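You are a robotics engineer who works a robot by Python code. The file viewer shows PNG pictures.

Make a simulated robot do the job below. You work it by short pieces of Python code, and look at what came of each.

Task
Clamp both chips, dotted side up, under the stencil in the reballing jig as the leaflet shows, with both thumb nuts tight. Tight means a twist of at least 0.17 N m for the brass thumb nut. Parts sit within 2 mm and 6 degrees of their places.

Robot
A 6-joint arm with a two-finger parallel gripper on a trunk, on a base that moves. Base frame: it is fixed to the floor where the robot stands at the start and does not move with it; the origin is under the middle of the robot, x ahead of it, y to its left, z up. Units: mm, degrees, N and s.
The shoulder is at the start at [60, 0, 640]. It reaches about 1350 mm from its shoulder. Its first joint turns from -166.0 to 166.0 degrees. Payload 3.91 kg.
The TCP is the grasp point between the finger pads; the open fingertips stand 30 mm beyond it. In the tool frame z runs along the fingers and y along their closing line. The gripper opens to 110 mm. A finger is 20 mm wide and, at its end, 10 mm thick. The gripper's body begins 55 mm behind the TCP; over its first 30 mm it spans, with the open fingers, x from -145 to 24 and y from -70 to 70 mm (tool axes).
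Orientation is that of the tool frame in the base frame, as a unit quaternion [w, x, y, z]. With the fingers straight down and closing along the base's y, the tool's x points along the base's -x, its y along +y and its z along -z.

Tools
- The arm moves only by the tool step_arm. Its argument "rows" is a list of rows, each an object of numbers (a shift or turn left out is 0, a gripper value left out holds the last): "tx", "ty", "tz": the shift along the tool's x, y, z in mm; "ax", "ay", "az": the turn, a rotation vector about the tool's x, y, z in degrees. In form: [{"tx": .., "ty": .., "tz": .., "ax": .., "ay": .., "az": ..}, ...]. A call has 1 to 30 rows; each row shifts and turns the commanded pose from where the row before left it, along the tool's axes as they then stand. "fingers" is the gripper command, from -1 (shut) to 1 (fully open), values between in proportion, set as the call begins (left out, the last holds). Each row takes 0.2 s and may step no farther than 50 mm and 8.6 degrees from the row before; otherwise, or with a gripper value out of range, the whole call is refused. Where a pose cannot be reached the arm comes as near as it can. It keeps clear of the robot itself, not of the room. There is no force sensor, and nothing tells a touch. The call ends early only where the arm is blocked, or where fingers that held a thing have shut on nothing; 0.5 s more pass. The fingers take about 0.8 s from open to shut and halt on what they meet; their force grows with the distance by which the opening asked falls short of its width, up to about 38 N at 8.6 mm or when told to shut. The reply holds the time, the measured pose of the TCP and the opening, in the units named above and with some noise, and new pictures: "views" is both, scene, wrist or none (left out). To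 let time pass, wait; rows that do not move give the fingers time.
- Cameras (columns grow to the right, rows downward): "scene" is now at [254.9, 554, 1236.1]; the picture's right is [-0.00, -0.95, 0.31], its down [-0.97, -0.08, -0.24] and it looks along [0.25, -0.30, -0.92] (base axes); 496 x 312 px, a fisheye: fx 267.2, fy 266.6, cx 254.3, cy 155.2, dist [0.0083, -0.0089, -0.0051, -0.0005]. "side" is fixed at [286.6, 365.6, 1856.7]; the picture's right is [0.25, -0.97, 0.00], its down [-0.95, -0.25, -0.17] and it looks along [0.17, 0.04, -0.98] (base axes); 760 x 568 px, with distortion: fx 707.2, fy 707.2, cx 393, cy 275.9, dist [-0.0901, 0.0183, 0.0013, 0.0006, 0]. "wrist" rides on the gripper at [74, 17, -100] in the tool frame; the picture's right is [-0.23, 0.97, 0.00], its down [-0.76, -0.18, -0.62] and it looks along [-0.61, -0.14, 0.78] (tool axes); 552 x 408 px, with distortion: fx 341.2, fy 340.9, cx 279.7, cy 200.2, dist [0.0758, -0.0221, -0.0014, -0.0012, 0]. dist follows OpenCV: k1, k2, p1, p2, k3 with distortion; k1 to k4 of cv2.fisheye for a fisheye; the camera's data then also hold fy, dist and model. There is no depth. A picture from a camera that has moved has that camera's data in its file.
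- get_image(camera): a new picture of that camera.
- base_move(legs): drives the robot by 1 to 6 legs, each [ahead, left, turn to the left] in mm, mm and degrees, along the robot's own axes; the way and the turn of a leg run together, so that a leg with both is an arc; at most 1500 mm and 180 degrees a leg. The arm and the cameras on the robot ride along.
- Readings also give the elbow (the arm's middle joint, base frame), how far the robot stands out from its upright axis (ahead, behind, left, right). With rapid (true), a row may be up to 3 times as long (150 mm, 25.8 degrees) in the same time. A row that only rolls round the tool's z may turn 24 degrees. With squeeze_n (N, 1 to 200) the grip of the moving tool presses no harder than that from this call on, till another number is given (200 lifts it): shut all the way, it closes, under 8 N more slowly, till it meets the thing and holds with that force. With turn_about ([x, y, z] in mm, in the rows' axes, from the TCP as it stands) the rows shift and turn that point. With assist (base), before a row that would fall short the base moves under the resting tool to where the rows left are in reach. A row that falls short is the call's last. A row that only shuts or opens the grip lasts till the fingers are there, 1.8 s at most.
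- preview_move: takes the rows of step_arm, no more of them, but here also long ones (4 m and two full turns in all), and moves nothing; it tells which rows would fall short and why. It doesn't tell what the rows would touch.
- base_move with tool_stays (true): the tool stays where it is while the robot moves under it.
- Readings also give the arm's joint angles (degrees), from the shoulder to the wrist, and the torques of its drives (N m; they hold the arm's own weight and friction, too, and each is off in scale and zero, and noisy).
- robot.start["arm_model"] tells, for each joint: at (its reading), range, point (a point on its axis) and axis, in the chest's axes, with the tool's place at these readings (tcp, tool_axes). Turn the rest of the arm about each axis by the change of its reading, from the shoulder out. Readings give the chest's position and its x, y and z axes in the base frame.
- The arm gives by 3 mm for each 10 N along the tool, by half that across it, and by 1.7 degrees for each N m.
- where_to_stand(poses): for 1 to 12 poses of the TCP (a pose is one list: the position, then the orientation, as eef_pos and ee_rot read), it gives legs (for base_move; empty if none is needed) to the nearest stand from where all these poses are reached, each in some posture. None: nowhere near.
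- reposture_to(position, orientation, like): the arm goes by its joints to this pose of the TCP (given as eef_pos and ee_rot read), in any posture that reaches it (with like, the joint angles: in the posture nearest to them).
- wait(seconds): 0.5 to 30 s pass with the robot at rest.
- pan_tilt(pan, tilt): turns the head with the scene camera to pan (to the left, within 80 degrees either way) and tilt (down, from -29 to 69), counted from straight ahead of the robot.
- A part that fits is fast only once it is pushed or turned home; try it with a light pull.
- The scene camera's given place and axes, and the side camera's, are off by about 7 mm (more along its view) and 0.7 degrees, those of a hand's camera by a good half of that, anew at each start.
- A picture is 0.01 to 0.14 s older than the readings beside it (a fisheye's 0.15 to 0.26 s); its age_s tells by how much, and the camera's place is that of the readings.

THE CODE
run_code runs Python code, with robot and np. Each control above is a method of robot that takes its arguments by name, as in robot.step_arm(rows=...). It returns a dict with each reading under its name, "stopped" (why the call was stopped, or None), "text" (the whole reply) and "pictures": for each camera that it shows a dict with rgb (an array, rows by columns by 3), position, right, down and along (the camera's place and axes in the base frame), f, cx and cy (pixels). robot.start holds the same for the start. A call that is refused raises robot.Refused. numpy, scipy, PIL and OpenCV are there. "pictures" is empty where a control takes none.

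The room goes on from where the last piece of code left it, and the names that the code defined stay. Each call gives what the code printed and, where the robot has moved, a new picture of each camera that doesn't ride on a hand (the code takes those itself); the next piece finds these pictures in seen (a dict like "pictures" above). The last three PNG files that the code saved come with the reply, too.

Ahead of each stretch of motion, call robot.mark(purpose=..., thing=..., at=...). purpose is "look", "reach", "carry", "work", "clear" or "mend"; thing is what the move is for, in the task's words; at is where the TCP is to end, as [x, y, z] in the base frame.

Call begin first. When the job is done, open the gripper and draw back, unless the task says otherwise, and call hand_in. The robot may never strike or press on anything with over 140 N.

Request:
begin()

```text
The code runs in /workdir/runs/start0.
time_s: 0.0
eef_pos: [121.7, 580.5, 1190.2]
ee_rot: [-0.001, 0.001, 1.0, 0.0]
grip_width: 110.0
joint angles: [-84.1, 1.1, 0.0, 76.1, 0.0, 102.6, 84.2]
joint torques: [-0.3, -26.36, -0.5, -23.41, -0.17, 0.13, -0.11]
elbow: [68.4, 57.4, 1230.3]
robot x, y, heading: [0.9, -1.6, -0.1]
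stands out: [305.0, 305.0, 651.0, 305.0]
chest position: [60.4, 0.8, 639.3]
chest axes: [[1.0, 0.0, -0.0012], [0.0, 1.0, -0.0021], [0.0012, 0.0021, 1.0]]
head pan, tilt: [-17.9, -14.9]
at 0 s; pictures: scene, side
```

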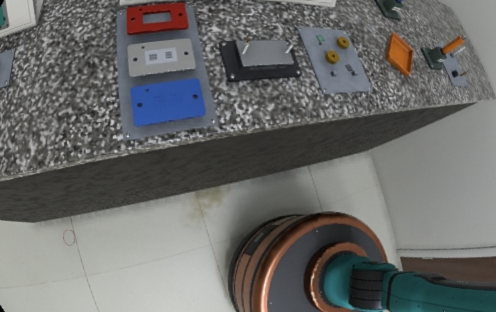

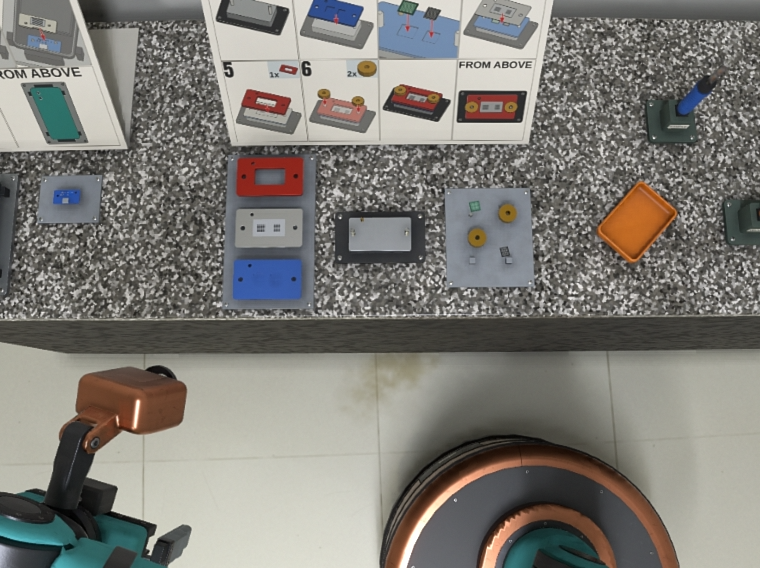

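```python
import cv2, json
from PIL import Image
s=robot.start
for k,v in s.items():
    if k!='pictures': print(k, v)
for k,p in s['pictures'].items():
    print(k,{a:(b if a!='rgb' else b.shape) for a,b in p.items()})
def save(rgb,name,box=None,z=1):
    im=Image.fromarray(np.asarray(rgb).astype(np.uint8))
    if box: im=im.crop(box)
    if z!=1: im=im.resize((int(im.width*z),int(im.height*z)),Image.BICUBIC)
    im.save(name)
save(s['pictures']['side']['rgb'],'a.png',(190,0,570,160),4)
save(s['pictures']['side']['rgb'],'b.png',(200,140,560,330),4)
w=robot.get_image(camera='wrist')
print(w['text'])
save(w['pictures']['wrist']['rgb'],'c.png',None,2)
print([m for m in dir(robot) if not m.startswith('_')])
```

```text
stopped None
text time_s: 0.0
eef_pos: [121.7, 580.5, 1190.2]
ee_rot: [-0.001, 0.001, 1.0, 0.0]
grip_width: 110.0
joint angles: [-84.1, 1.1, 0.0, 76.1, 0.0, 102.6, 84.2]
joint torques: [-0.3, -26.36, -0.5, -23.41, -0.17, 0.13, -0.11]
elbow: [68.4, 57.4, 1230.3]
robot x, y, heading: [0.9, -1.6, -0.1]
stands out: [305.0, 305.0, 651.0, 305.0]
chest position: [60.4, 0.8, 639.3]
chest axes: [[1.0, 0.0, -0.0012], [0.0, 1.0, -0.0021], [0.0012, 0.0021, 1.0]]
head pan, tilt: [-17.9, -14.9]
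time_s 0.0
eef_pos [121.7, 580.5, 1190.2]
ee_rot [-0.001, 0.001, 1.0, 0.0]
grip_width 110.0
joint angles [-84.1, 1.1, 0.0, 76.1, 0.0, 102.6, 84.2]
joint torques [-0.3, -26.36, -0.5, -23.41, -0.17, 0.13, -0.11]
elbow [68.4, 57.4, 1230.3]
robot x, y, heading [0.9, -1.6, -0.1]
stands out [305.0, 305.0, 651.0, 305.0]
chest position [60.4, 0.8, 639.3]
chest axes [[1.0, 0.0, -0.0012], [0.0, 1.0, -0.0021], [0.0012, 0.0021, 1.0]]
head pan, tilt [-17.9, -14.9]
arm_model {'at': [-84.14, 1.12, 0.0, 76.15, 0.04, 102.57, 84.24], 'range': [[-164.0, 164.0], [-84.0, 118.0], [0.0, 0.0], [2.0, 147.0], [-164.0, 164.0], [-115.0, 115.0], [-172.0, 172.0]], 'point': [[-0.6, -1.0, -149.4], [-0.7, -1.3, 0.6], [-0.6, 1.8, 178.4], [4.5, 55.0, 592.5], [20.8, 214.6, 676.5], [57.7, 575.5, 759.3], [57.7, 575.8, 689.3]], 'axis': [[0.0012, 0.0021, -1.0], [-0.9948, 0.102, -0.0009], [0.0, 0.0, 0.0], [-0.9948, 0.102, -0.0009], [0.0993, 0.9699, 0.2225], [-0.9948, 0.1019, -0.0003], [0.0008, 0.0049, -1.0]], 'slides': [False, False, False, False, False, False, False], 'tcp': [57.8, 576.5, 554.3], 'tool_axes': [[-1.0, 0.0015, -0.0008], [0.0015, 1.0, 0.0049], [0.0008, 0.0049, -1.0]]}
scene {'position': array([ 254.9,  554. , 1236.1]), 'right': array([-0.001 , -0.9519,  0.3065]), 'down': array([-0.9671, -0.0771, -0.2425]), 'along': array([ 0.2545, -0.2966, -0.9205]), 'f': 267.2, 'cx': 254.3, 'cy': 155.2, 'fy': 266.6, 'dist': array([ 0.0083, -0.0089, -0.0051, -0.0005]), 'model': 'fisheye', 'age_s': 0.202, 'rgb': (312, 496, 3)}
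wrist {'position': array([  48.6,  599. , 1291.6]), 'right': array([ 0.2285,  0.9736, -0.0014]), 'down': array([ 0.7626, -0.178 ,  0.6219]), 'along': array([ 0.6052, -0.1432, -0.7831]), 'f': 341.2, 'cx': 279.7, 'cy': 200.2, 'fy': 340.9, 'dist': array([ 0.0758, -0.0221, -0.0014, -0.0012,  0.    ]), 'model': 'radial', 'age_s': 0.049, 'rgb': (408, 552, 3)}
side {'position': array([ 286.6,  365.6, 1856.7]), 'right': array([ 0.2544, -0.9671,  0.    ]), 'down': array([-0.9525, -0.2506, -0.1733]), 'along': array([ 0.1676,  0.0441, -0.9849]), 'f': 707.2, 'cx': 393.0, 'cy': 275.9, 'fy': 707.2, 'dist': array([-0.0901,  0.0183,  0.0013,  0.0006,  0.    ]), 'model': 'radial', 'age_s': 0.023, 'rgb': (568, 760, 3)}
taken
['Refused', 'start']
at 0 s; pictures: a.png, b.png, c.png
```

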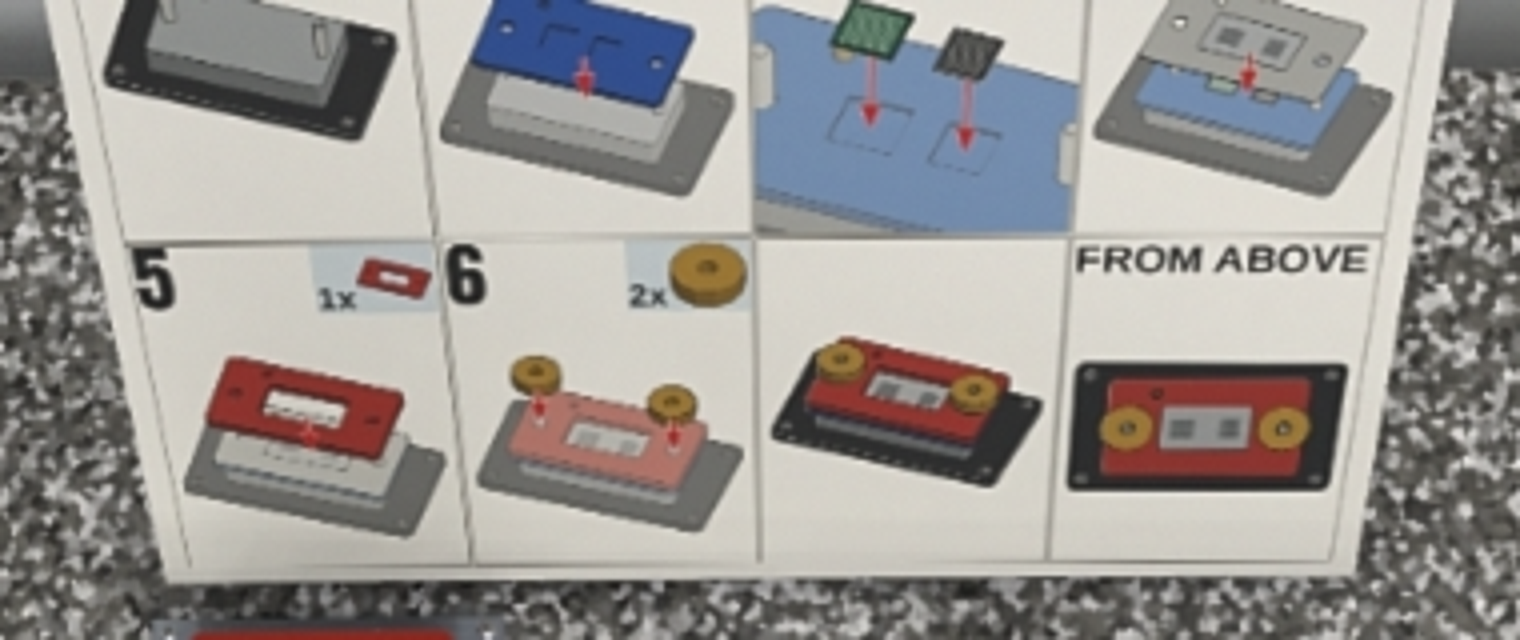

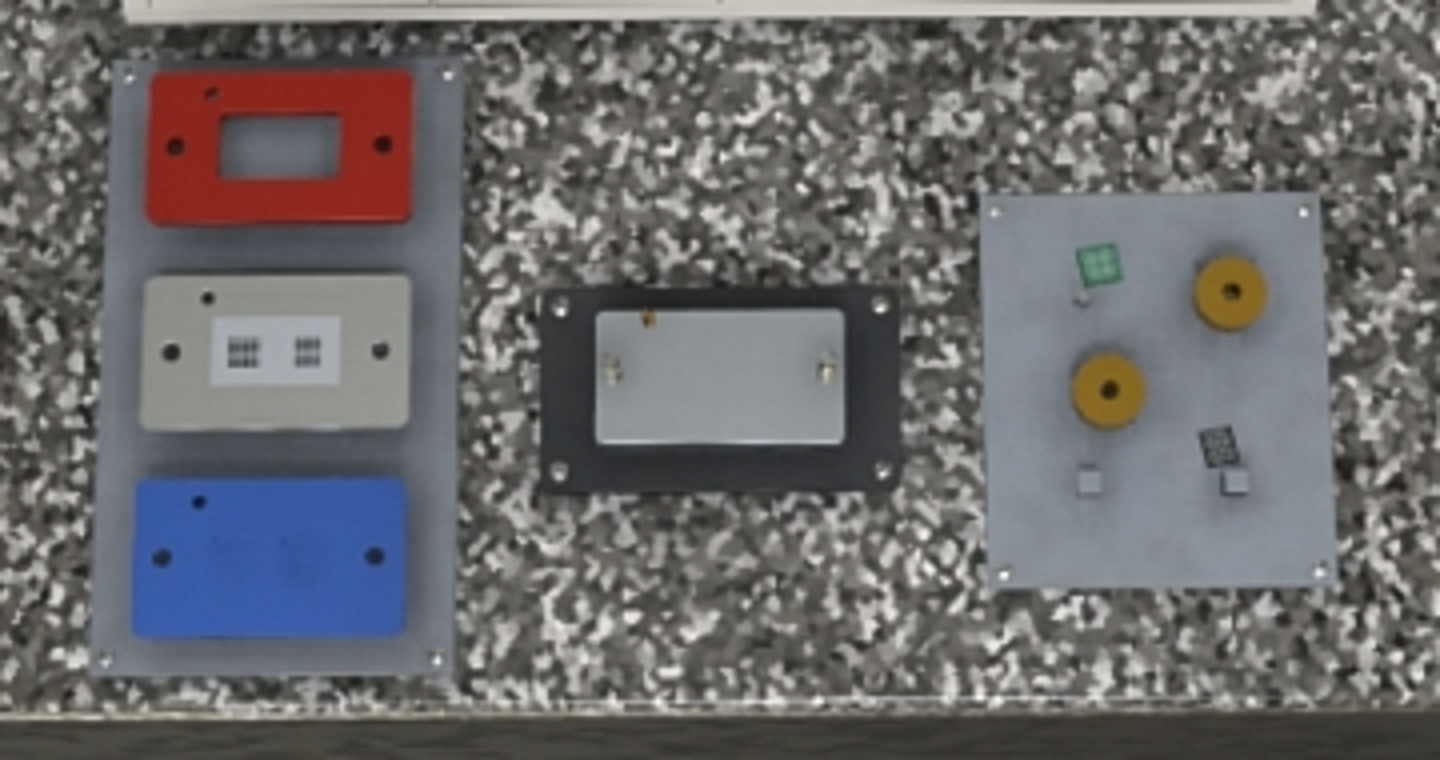

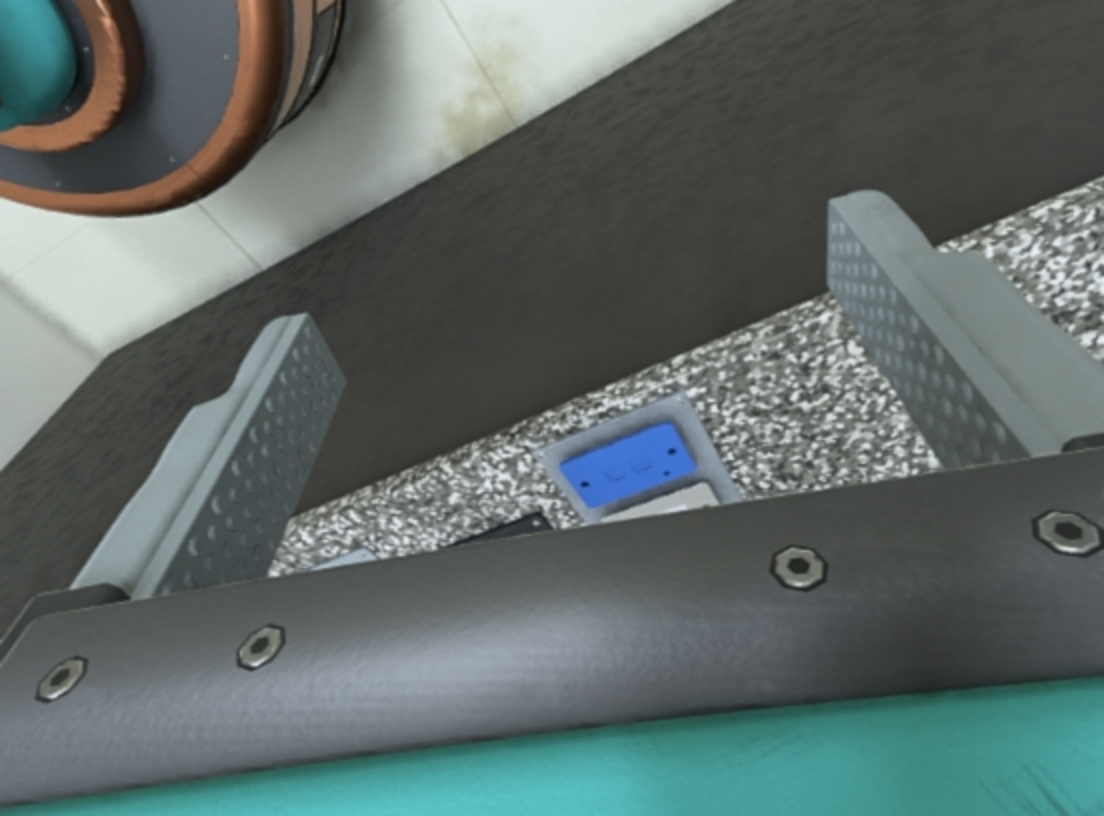

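```python
from scipy.spatial.transform import Rotation as Rot
from scipy.optimize import least_squares
np.set_printoptions(precision=3,suppress=True,linewidth=160)
def Kof(p): return np.array([[p['f'],0,p['cx']],[0,p.get('fy',p['f']),p['cy']],[0,0,1.]])
def Rof(p):
    R=np.array([p['right'],p['down'],p['along']],float).T
    u,_,vt=np.linalg.svd(R); return u@vt
def rays_cam(p,uv):
    uv=np.asarray(uv,float).reshape(-1,1,2)
    if p['model']=='fisheye': n=cv2.fisheye.undistortPoints(uv,Kof(p),np.array(p['dist'],float))
    else: n=cv2.undistortPointsIter(uv,Kof(p),np.array(p['dist'],float),None,None,(3,50,1e-9))
    n=n.reshape(-1,2); return np.c_[n,np.ones(len(n))]
def rays(p,uv):
    d=rays_cam(p,uv)@Rof(p).T; return d/np.linalg.norm(d,axis=1)[:,None]
def proj_cam(p,X):
    X=np.asarray(X,float).reshape(-1,3); k=p['dist']
    if p['model']=='fisheye':
        r=np.hypot(X[:,0],X[:,1])+1e-12; th=np.arctan2(r,X[:,2])
        td=th*(1+k[0]*th**2+k[1]*th**4+k[2]*th**6+k[3]*th**8)
        x=X[:,0]/r*td; y=X[:,1]/r*td
    else:
        a=X[:,0]/X[:,2]; b=X[:,1]/X[:,2]; r2=a*a+b*b
        q=1+k[0]*r2+k[1]*r2**2+k[4]*r2**3
        x=a*q+2*k[2]*a*b+k[3]*(r2+2*a*a); y=b*q+k[2]*(r2+2*b*b)+2*k[3]*a*b
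    return np.c_[p['f']*x+p['cx'],p['fy']*y+p['cy']]
def proj(p,X):
    return proj_cam(p,(np.asarray(X,float).reshape(-1,3)-p['position'])@Rof(p))
def onz(p,uv,z):
    d=rays(p,uv); o=np.array(p['position'],float)
    return o+d*((z-o[2])/d[:,2])[:,None]
def tri(obs):
    A=np.zeros((3,3));b=np.zeros(3)
    for p,uv in obs:
        d=rays(p,uv)[0];M=np.eye(3)-np.outer(d,d);A+=M;b+=M@p['position']
    X=np.linalg.solve(A,b)
    return X,[np.round(proj(p,X)[0]-uv,1) for p,uv in obs]
def avg(cam,n=8):
    rs=[robot.get_image(camera=cam) for i in range(n)]
    ps=[r['pictures'][cam] for r in rs]
    p=dict(ps[0]); p['rgb']=np.mean([q['rgb'].astype(float) for q in ps],0)
    for k in ['position','right','down','along']: p[k]=np.mean([q[k] for q in ps],0)
    p['sd']=np.std([q['position'] for q in ps],0)
    return p
S0=avg('side',12); C0=avg('scene',12); W0=avg('wrist',12)
print(S0['sd'],C0['sd'],W0['sd'])
r=robot.get_image(camera='scene'); print({k:v for k,v in r.items() if k!='pictures'})
save(S0['rgb'],'a.png',(320,170,550,300),6)
save(C0['rgb'],'b.png',(100,0,400,150),5)
save(S0['rgb'],'c.png',None,2)
```

```text
[0. 0. 0.] [0. 0. 0.] [0. 0. 0.]
{'stopped': None, 'text': 'taken', 'taken': ''}
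at 0 s; pictures: a.png, b.png, c.png
```

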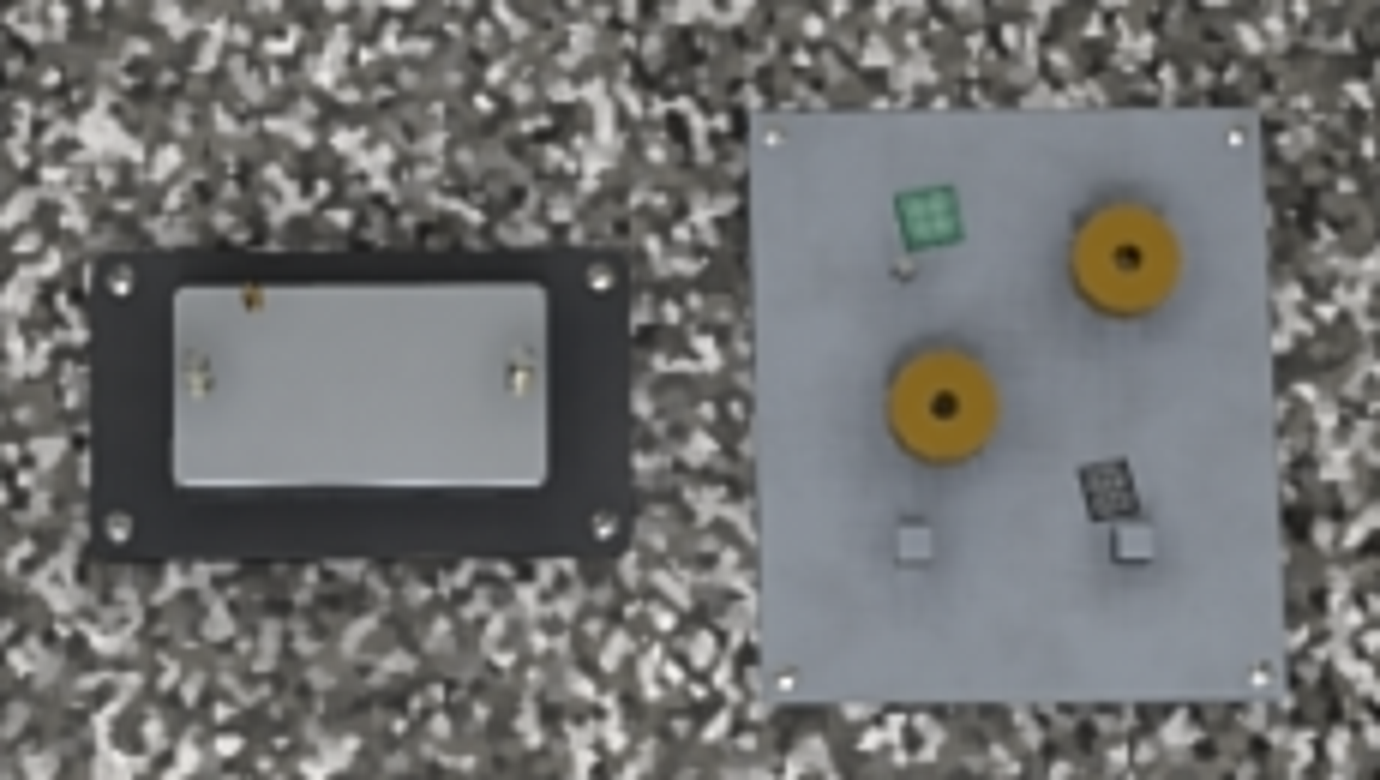

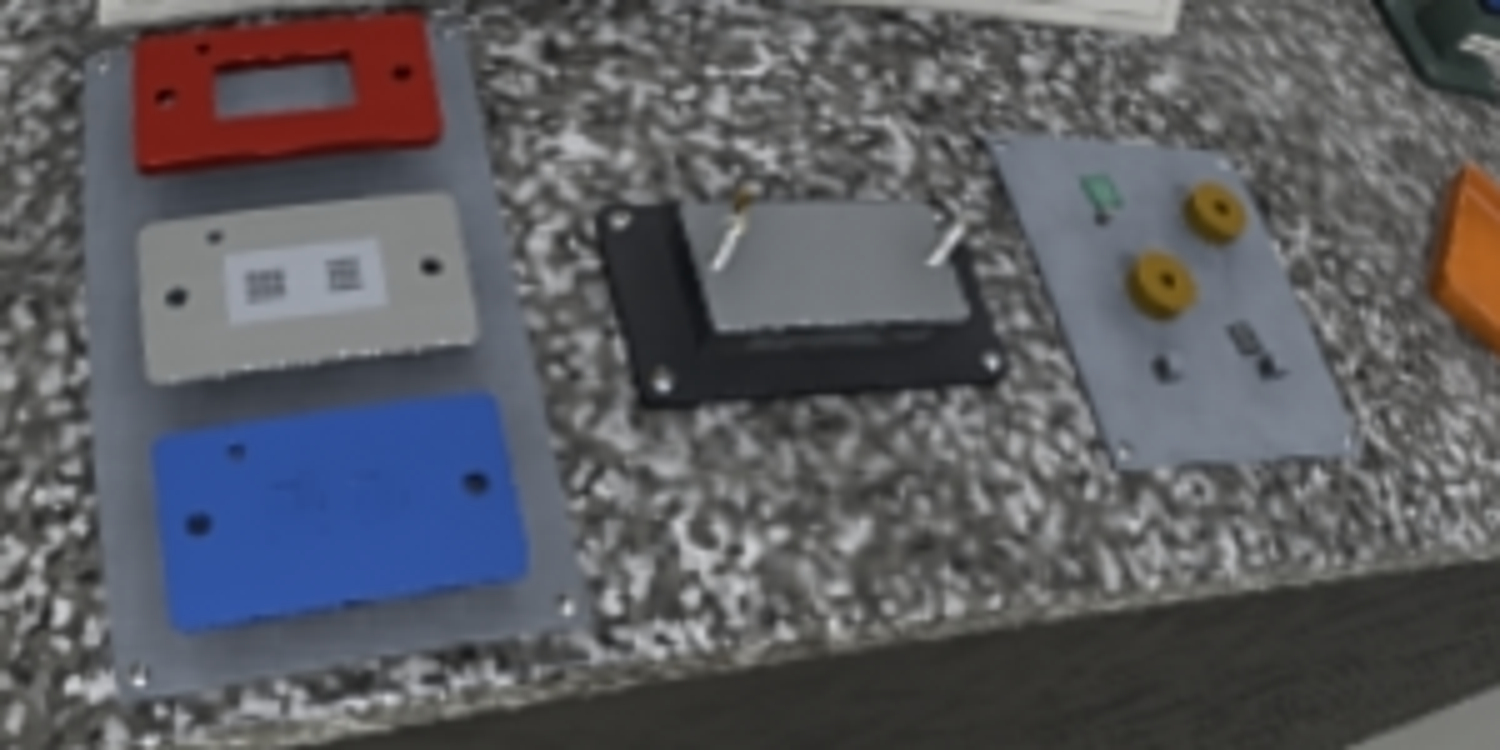

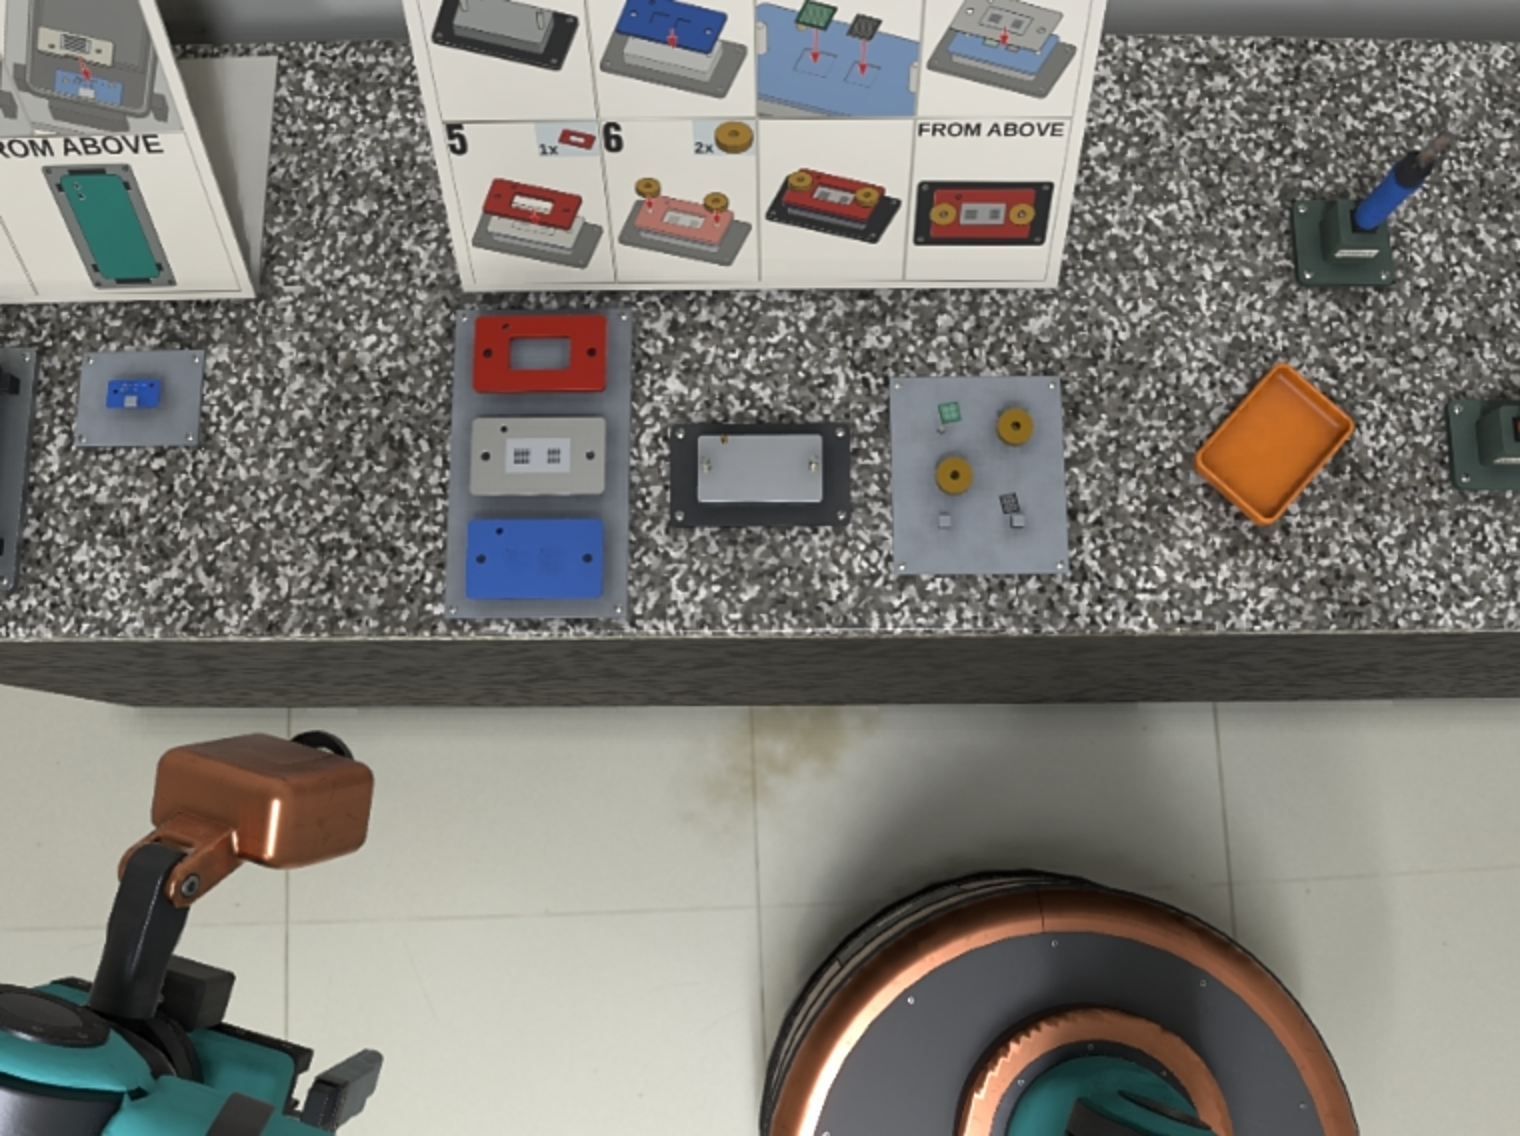

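```python
def uz(X,Y,box,z): return np.array([box[0]+(X+.5)/z-.5,box[1]+(Y+.5)/z-.5])
sb=lambda X,Y: uz(X,Y,(200,140),4); sa=lambda X,Y: uz(X,Y,(320,170),6); cb=lambda X,Y: uz(X,Y,(100,0),5); wb=lambda X,Y: uz(X,Y,(0,0),2)
pts={'jigTL':(sa(120,279),cb(620,219)),'jigBL':(sa(119,527),cb(663,382)),'jigBR':(sa(604,524),cb(990,362)),
'trayBL':(sb(105,662),cb(140,677)),'trayBR':(sb(436,660),cb(566,604)),'trayTL':(sb(129,77),cb(103,66)),
'blueL':(sb(161,557),cb(198,524)),'blueR':(sb(374,556),cb(476,483)),'blueK':(sb(198,502),cb(236,451)),
'stL':(sb(171,352),cb(176,297)),'stR':(sb(380,350),cb(431,266)),'redL':(sb(175,147),cb(165,97)),'redR':(sb(383,145),cb(401,73)),
'nut1':(sa(944,405),cb(1167,279)),'nut2':(sa(1127,257),cb(1221,207)),'green':(sa(929,217),cb(1102,191)),'black':(sa(1109,490),cb(1245,338)),
't2BL':(sa(785,682),cb(1124,452)),'t2BR':(sa(1261,677),cb(1345,440)),'leafBR':(uz(1058,287,(0,0),2),cb(1173,33)),'leafBL':(uz(463,291,(0,0),2),cb(100,26))}
for k,(a,b) in pts.items():
    print(k,*tri([(S0,a),(C0,b)]))
for k,w_ in {'blueL':wb(671,451),'blueR':wb(585,484),'trayBL':wb(682,399),'jigBL':wb(537,523)}.items():
    print(k,*tri([(S0,pts[k][0]),(W0,w_)]), *tri([(C0,pts[k][1]),(W0,w_)]))
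```

```text
jigTL [507.476 499.666 923.116] [array([-0.5, -0.5]), array([0.5, 0.4])]
jigBL [452.201 484.454 922.762] [array([-0.4, -0.5]), array([0.5, 0.5])]
jigBR [481.922 379.592 919.113] [array([-0.5, -1. ]), array([0.6, 0.8])]
trayBL [349.331 609.975 937.138] [array([-0.1, -0.1]), array([0.1, 0. ])]
trayBR [380.404 507.365 925.298] [array([-0.7, -1.2]), array([1. , 1.2])]
trayTL [548.788 666.591 921.857] [array([0.2, 0. ]), array([-0.1, -0. ])]
blueL [387.257 601.176 940.619] [array([-0., -0.]), array([0., 0.])]
blueR [406.408 534.208 937.234] [array([-0.4, -0.5]), array([0.5, 0.4])]
blueK [408.324 595.103 938.97 ] [array([-0.1, -0. ]), array([0.1, 0. ])]
stL [456.141 620.383 932.682] [array([0., 0.]), array([-0., -0.])]
stR [475.149 552.818 931.235] [array([-0.3, -0.2]), array([0.3, 0.2])]
redL [524.911 639.422 935.318] [array([0.1, 0. ]), array([-0.1, -0. ])]
redR [543.704 571.314 934.756] [array([-0.3, -0.2]), array([0.3, 0.1])]
nut1 [525.931 312.683 929.918] [array([-0.7, -1.3]), array([0.7, 1. ])]
nut2 [570.092 280.479 929.194] [array([-0.7, -1.3]), array([0.6, 0.9])]
green [570.947 325.543 917.655] [array([-0.7, -1.1]), array([0.6, 0.8])]
black [519.859 271.137 917.322] [array([-0.6, -1.6]), array([0.7, 1.1])]
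t2BL [458.483 331.82  917.865] [array([-0.7, -1.8]), array([0.8, 1.4])]
t2BR [487.842 227.846 914.909] [array([-0.6, -2. ]), array([0.7, 1.4])]
leafBR [679.738 273.086 917.009] [array([-0.9, -1.3]), array([0.7, 0.8])]
leafBL [568.17  673.645 920.408] [array([0.4, 0.1]), array([-0.3, -0.1])]
blueL [387.481 601.305 934.424] [array([0.9, 0.6]), array([1. , 0.2])] [391.125 601.361 930.632] [array([1.1, 0.6]), array([1. , 0.3])]
blueR [406.318 533.923 933.591] [array([0.2, 0.1]), array([0.2, 0.1])] [410.858 533.592 929.1  ] [array([0.6, 0.2]), array([0.5, 0. ])]
trayBL [350.237 613.511 923.782] [array([-0.1, -0. ]), array([-0.1, -0. ])] [355.689 613.858 917.19 ] [array([-0., -0.]), array([-0., -0.])]
jigBL [452.023 484.329 921.939] [array([-0.3, -0.3]), array([-0.3, -0.1])] [454.701 484.313 919.822] [array([0.1, 0. ]), array([ 0.1, -0. ])]
at 0 s; pictures: none, as the robot has not moved
```

```python
TH=np.radians(15.5); U=np.array([np.cos(TH),np.sin(TH),0]); V=np.array([-np.sin(TH),np.cos(TH),0]); Z=np.array([0,0,1.])
def uvz(X): X=np.asarray(X,float); return np.stack([X@U,X@V,X@Z],-1)
def xyz(a): a=np.asarray(a,float); return a@np.array([U,V,Z])
def Rq(q): return Rot.from_quat([q[1],q[2],q[3],q[0]]).as_matrix()
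RD=np.diag([-1.,1,-1])
def Ryaw(y): return Rot.from_euler('z',y,degrees=True).as_matrix()@RD
def ypr(R):
    M=R@RD; y=np.degrees(np.arctan2(M[1,0]-M[0,1],M[0,0]+M[1,1])); t=uvz(R[:,2]); return np.array([y,np.degrees(t[0]),np.degrees(t[1])])
cmd={'p':np.array(s['eef_pos'],float),'R':Ryaw(0),'yaw':0.}
LOG=[]; last=s
def rep(r,quiet=False):
    global last
    last=r; LOG.append(({k:v for k,v in r.items() if k not in('pictures','text')},cmd['p'].copy(),cmd['R'].copy()))
    if not quiet:
        print('t',r['time_s'],'stop',r['stopped'],'uvz',uvz(r['eef_pos']),'err',uvz(np.array(r['eef_pos'])-cmd['p']),'ypr',ypr(Rq(r['ee_rot'])),'w',r['grip_width'])
        print('   q',r['joint angles'],'tau',r['joint torques'])
    return r
def mkrows(poses):
    p,R=cmd['p'].copy(),cmd['R'].copy(); rows=[]
    for p2,R2 in poses:
        t=R.T@(p2-p); a=Rot.from_matrix(R.T@R2).as_rotvec(degrees=True)
        rows.append(dict(zip(['tx','ty','tz','ax','ay','az'],[round(float(x),4) for x in (*t,*a)]))); p,R=p2,R2
    return rows
def run(poses,w=None,quiet=False,**kw):
    rows=mkrows(poses)
    if w is not None: kw['fingers']=float(np.clip(w/55-1,-1,1))
    r=robot.step_arm(rows=rows,**kw)
    cmd['p'],cmd['R']=np.array(poses[-1][0],float),poses[-1][1].copy()
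    if r['stopped']: print('STOPPED',r['text'])
    return rep(r,quiet)
TILT=np.eye(3)
def path(wps,yaw=None,step=35,astep=8,rnd=25):
    P=[cmd['p'].copy()]+[np.array(x,float) for x in wps]
    pts=[P[0]]
    for i in range(1,len(P)-1):
        a,b,c=P[i-1],P[i],P[i+1]; la,lc=np.linalg.norm(a-b),np.linalg.norm(c-b)
        q0=b+(a-b)/la*min(rnd,la/2); q1=b+(c-b)/lc*min(rnd,lc/2)
        for t in np.linspace(0,1,12): pts.append((1-t)**2*q0+2*t*(1-t)*b+t*t*q1)
    pts.append(P[-1]); pts=np.array(pts); L=np.r_[0,np.cumsum(np.linalg.norm(np.diff(pts,axis=0),axis=1)+1e-9)]
    y0=cmd['yaw']; y1=y0 if yaw is None else yaw
    n=max(1,int(np.ceil(max(L[-1]/step,abs(y1-y0)/astep))))
    wts=np.ones(n) if n<2 else np.r_[.5,np.ones(n-1),.5]
    f=np.cumsum(wts)/wts.sum()
    return [(np.array([np.interp(t*L[-1],L,pts[:,k]) for k in range(3)]),TILT@Ryaw(y0+(y1-y0)*t)) for t in f],y1
def go(wps,yaw=None,w=None,step=35,astep=8,rnd=25,**kw):
    poses,y1=path([xyz(a) for a in wps],yaw,step,astep,rnd)
    r=run(poses,w,**kw); cmd['yaw']=y1; return r
def mark(purpose,thing,a): robot.mark(purpose=purpose,thing=thing,at=[round(float(x),1) for x in xyz(a)])
SH=[dict(name='start',W=W0,C=C0,S=S0,r={k:v for k,v in s.items() if k!='pictures'},cp=cmd['p'].copy(),cR=cmd['R'].copy())]
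def shot(name,n=8):
    d=dict(name=name,W=avg('wrist',n),C=avg('scene',n),S=avg('side',2),r={k:v for k,v in last.items() if k!='pictures'},cp=cmd['p'].copy(),cR=cmd['R'].copy())
    SH.append(d); print('shot',len(SH)-1,name); return d
for k,(a,b) in pts.items(): print(k,uvz(tri([(S0,a),(C0,b)])[0]))
YAW=-74.5
tgt=[535,441,1130]
mark('reach','blue plate',tgt)
go([tgt],yaw=YAW,w=70)
d=shot('overblue_high')
save(d['W']['rgb'],'a.png',None,2.5); save(d['C']['rgb'],'b.png',None,3)
```

```text
jigTL [622.549 345.876 923.116]
jigBL [565.22  345.989 922.762]
jigBR [565.837 236.999 919.113]
trayBL [499.635 494.435 937.138]
trayBR [502.156 387.254 925.298]
trayTL [706.967 495.69  921.857]
blueL [533.83  475.822 940.619]
blueR [534.388 406.172 937.234]
blueK [552.508 464.34  938.97 ]
stL [605.341 475.921 932.682]
stR [605.603 405.734 931.235]
redL [676.698 475.89  935.318]
redR [676.606 405.237 934.756]
nut1 [590.364 160.762 929.918]
nut2 [624.313 117.928 929.194]
green [637.18  161.124 917.655]
black [573.41  122.349 917.322]
t2BL [530.483 197.228 917.865]
t2BR [530.989  89.19  914.909]
leafBR [727.995  81.502 917.009]
leafBL [727.53  497.308 920.408]
t 3.4 stop None uvz [ 532.495  441.66  1131.2  ] err [-2.505  0.66   1.2  ] ypr [-74.565   0.296   0.368] w 70.1
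   q [-59.5, 6.9, 0.0, 75.7, 0.0, 96.9, 134.1] tau [-1.17, -32.97, -0.97, -24.3, -0.18, 0.27, -0.05]
shot 1 overblue_high
at 3 s; pictures: scene, side, a.png, b.png
```

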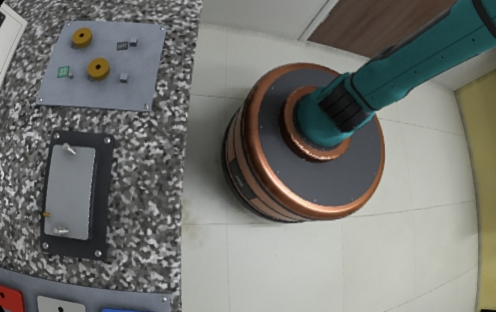

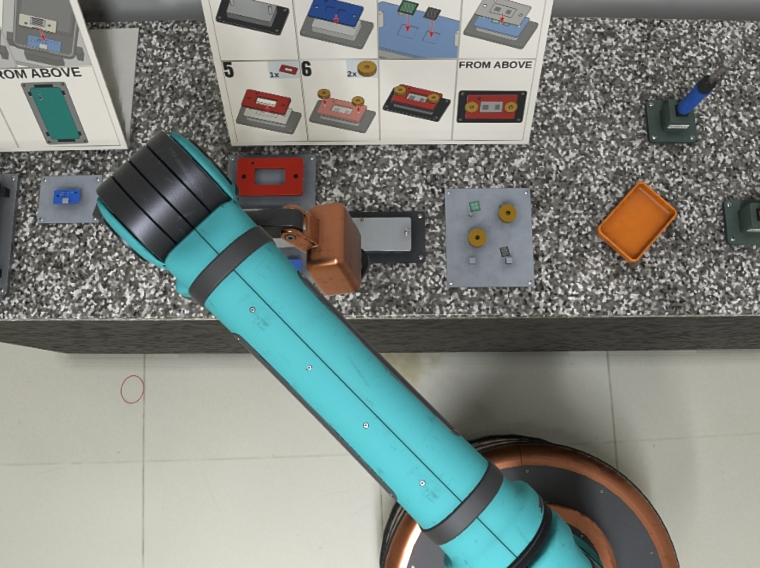

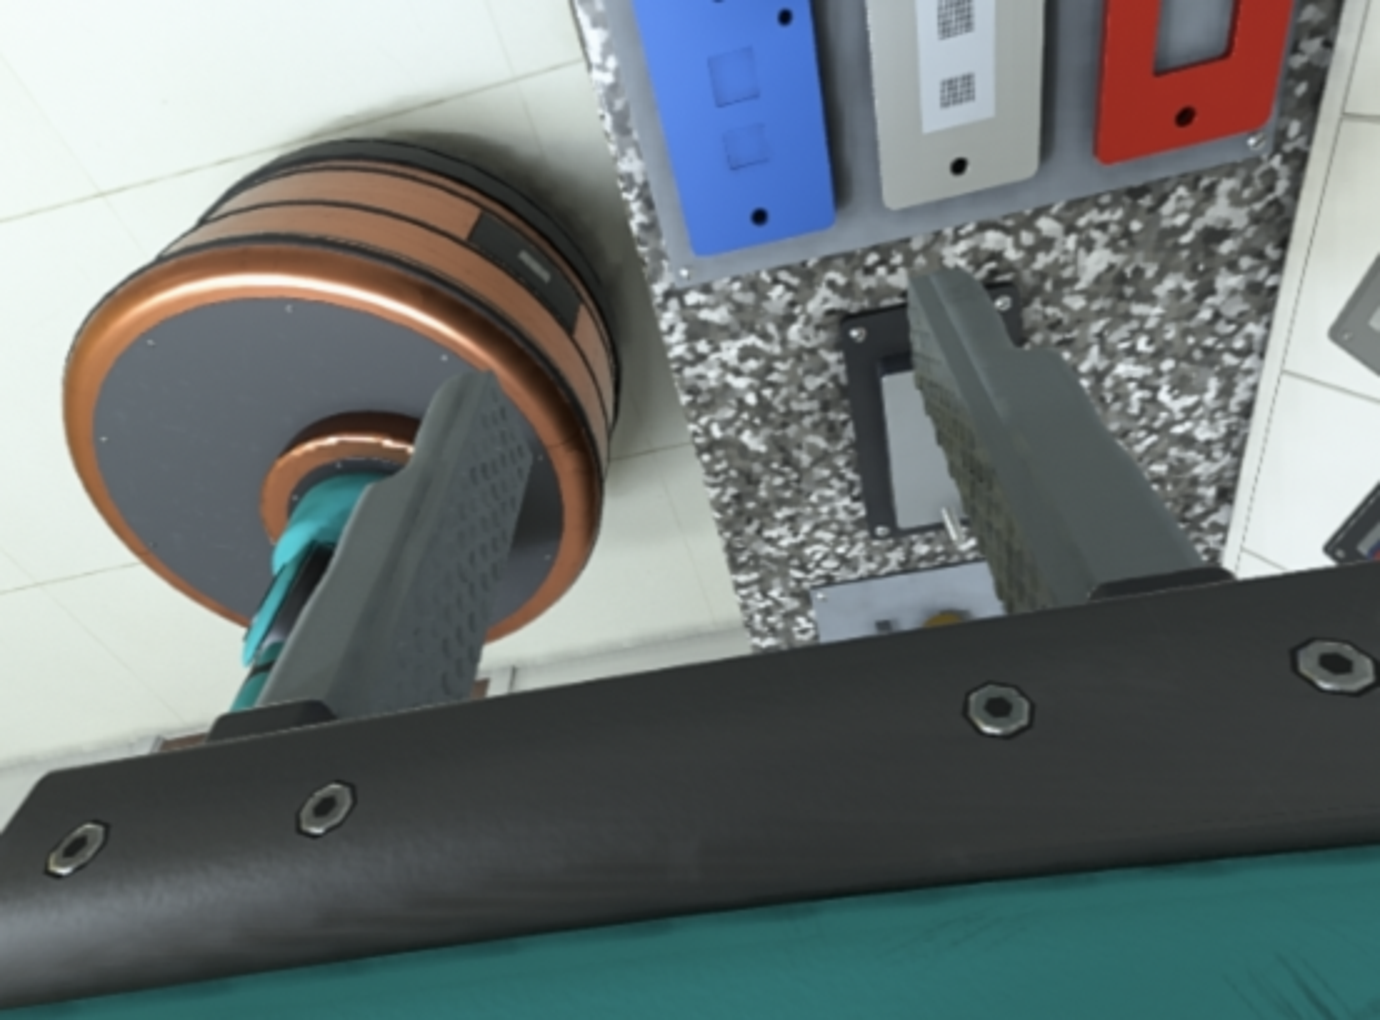

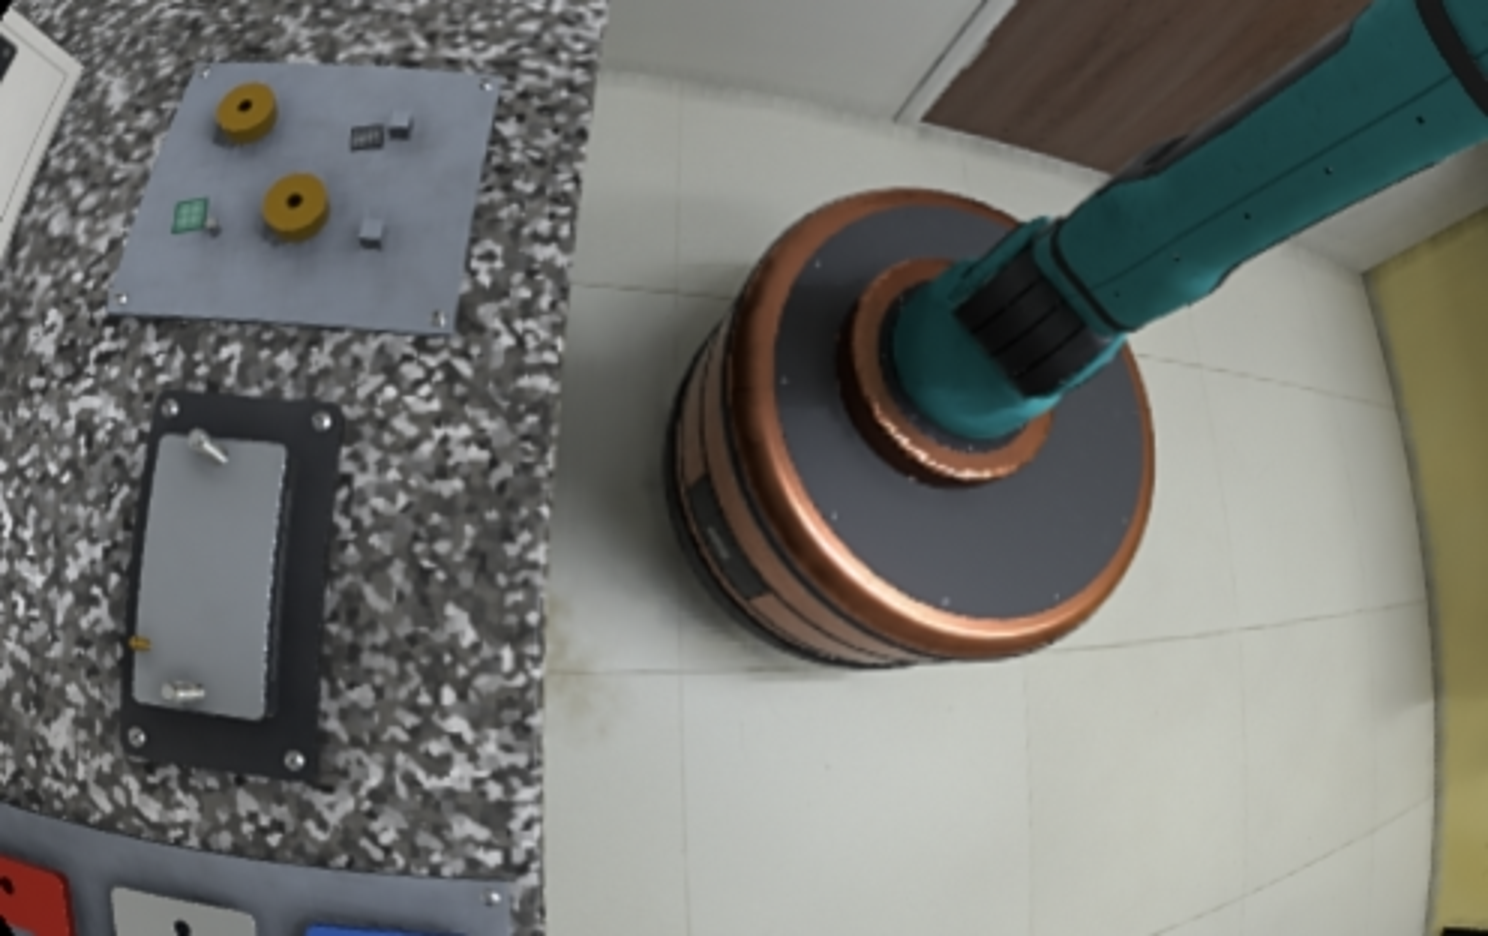

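```python
mark('look','leaflet',tgt)
r=rep(robot.pan_tilt(pan=62,tilt=0)); print(r['head pan, tilt'])
d=shot('leaflet',12)
save(d['C']['rgb'],'a.png',None,3)
print({k:v for k,v in d['C'].items() if k!='rgb'})
```

```text
t 5.3 stop None uvz [ 532.618  441.729 1131.   ] err [-2.382  0.729  1.   ] ypr [-74.565   0.204   0.299] w 70.1
   q [-59.5, 6.9, 0.0, 75.7, 0.1, 96.9, 134.1] tau [-0.75, -33.36, -0.97, -23.83, -0.16, 0.1, -0.1]
[62.0, 0.1]
shot 2 leaflet
{'position': array([ 508.1,  484.3, 1214.3]), 'right': array([-0.452, -0.12 , -0.884]), 'down': array([-0.266,  0.964,  0.005]), 'along': array([ 0.851,  0.238, -0.468]), 'f': 267.2, 'cx': 254.3, 'cy': 155.2, 'fy': 266.6, 'dist': array([ 0.008, -0.009, -0.005, -0.001]), 'model': 'fisheye', 'age_s': 0.203, 'sd': array([0., 0., 0.])}
at 5 s; pictures: scene, side, a.png
```

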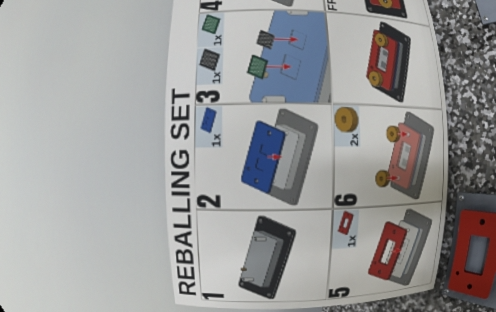

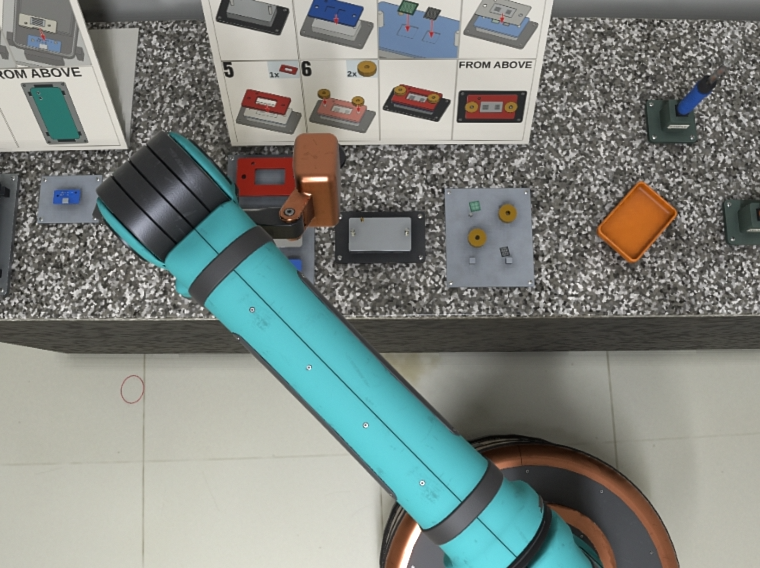

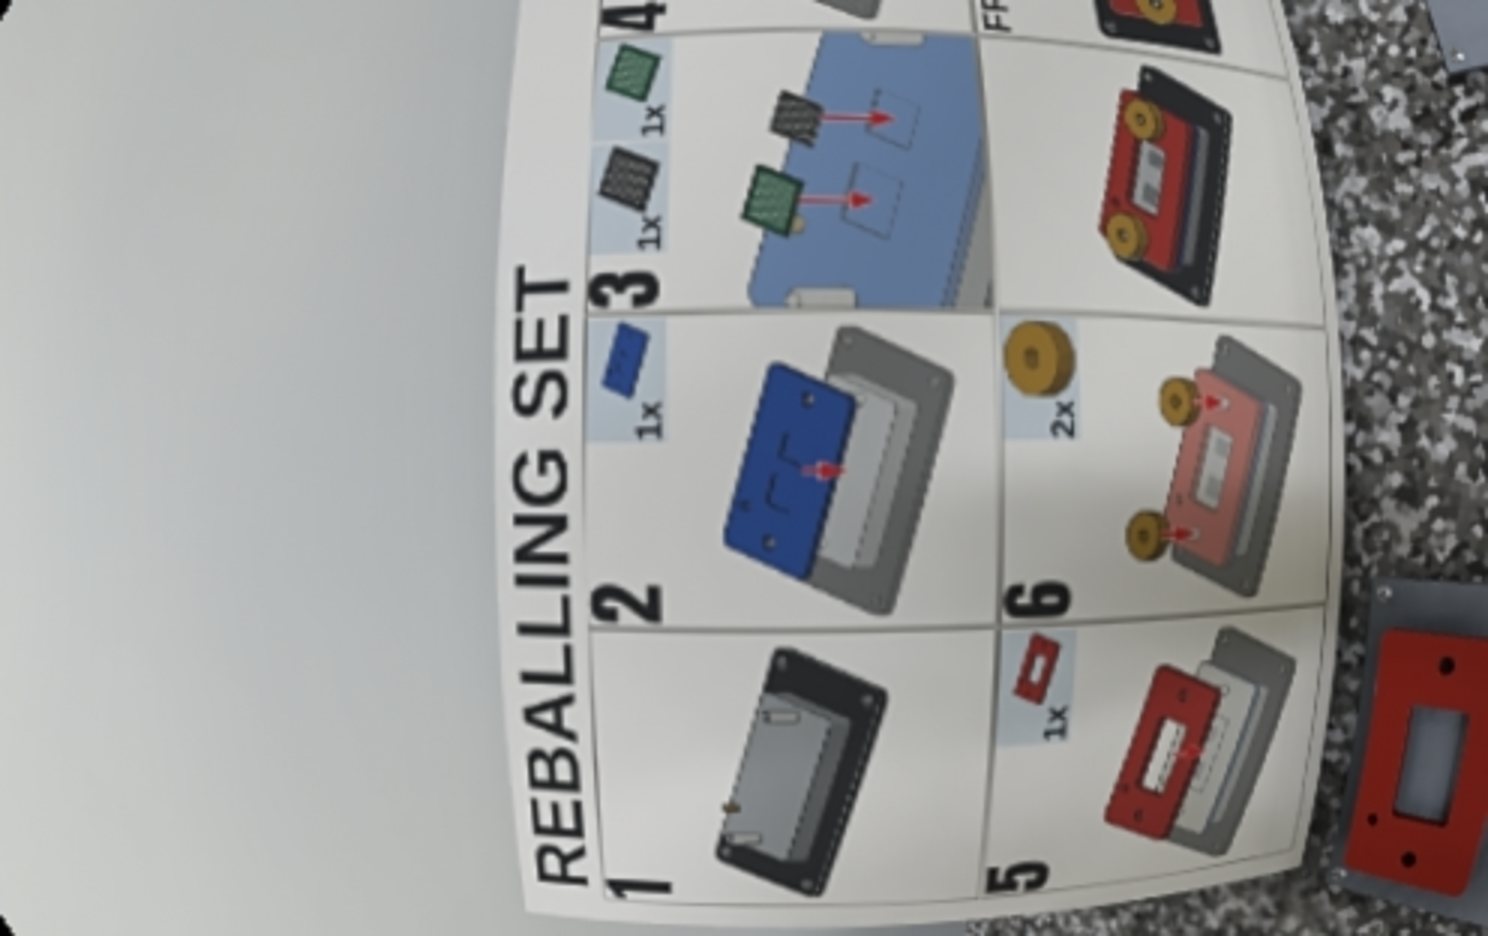

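```python
for d in SH:
    R=Rq(d['r']['ee_rot']);p=np.array(d['r']['eef_pos'])
    for c in 'CW':
        print(d['name'],c,R.T@(d[c]['position']-p),(R.T@Rof(d[c])).T.ravel())
def virt(p,look,up,f,w,h):
    a=np.array(look,float)-p['position'];a/=np.linalg.norm(a); r=np.cross(a,up);r/=np.linalg.norm(r); dn=np.cross(a,r)
    xx,yy=np.meshgrid(np.arange(w)-w/2,np.arange(h)-h/2)
    X=p['position']+(a*f+xx[...,None]*r+yy[...,None]*dn).reshape(-1,3)
    m=proj(p,X).reshape(h,w,2).astype(np.float32)
    return np.clip(cv2.remap(p['rgb'].astype(np.float32),m[...,0],m[...,1],cv2.INTER_CUBIC),0,255)
p=SH[2]['C']
save(virt(p,p['position']+rays(p,[260,58])[0],Z,2200,1000,1200),'a.png')
save(S0['rgb'],'b.png',(370,0,470,65),12)
```

```text
start C [-133.161  -26.234  -46.166] [-0.    -0.952 -0.306  0.966 -0.079  0.244 -0.257 -0.296  0.92 ]
start W [  73.34    18.354 -101.254] [-0.227  0.974  0.001 -0.762 -0.177 -0.623 -0.607 -0.142  0.782]
overblue_high C [-134.611  -27.056  -45.807] [ 0.002 -0.951 -0.309  0.966 -0.078  0.245 -0.257 -0.3    0.919]
overblue_high W [  73.398   18.121 -101.838] [-0.23   0.973  0.001 -0.76  -0.178 -0.625 -0.608 -0.145  0.781]
leaflet C [-110.294   86.848  -83.569] [ 0.    -0.471  0.882  1.    -0.    -0.     0.     0.882  0.471]
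leaflet W [  73.371   17.986 -102.055] [-0.23   0.973  0.    -0.761 -0.179 -0.624 -0.607 -0.144  0.782]
at 5 s; pictures: a.png, b.png
```

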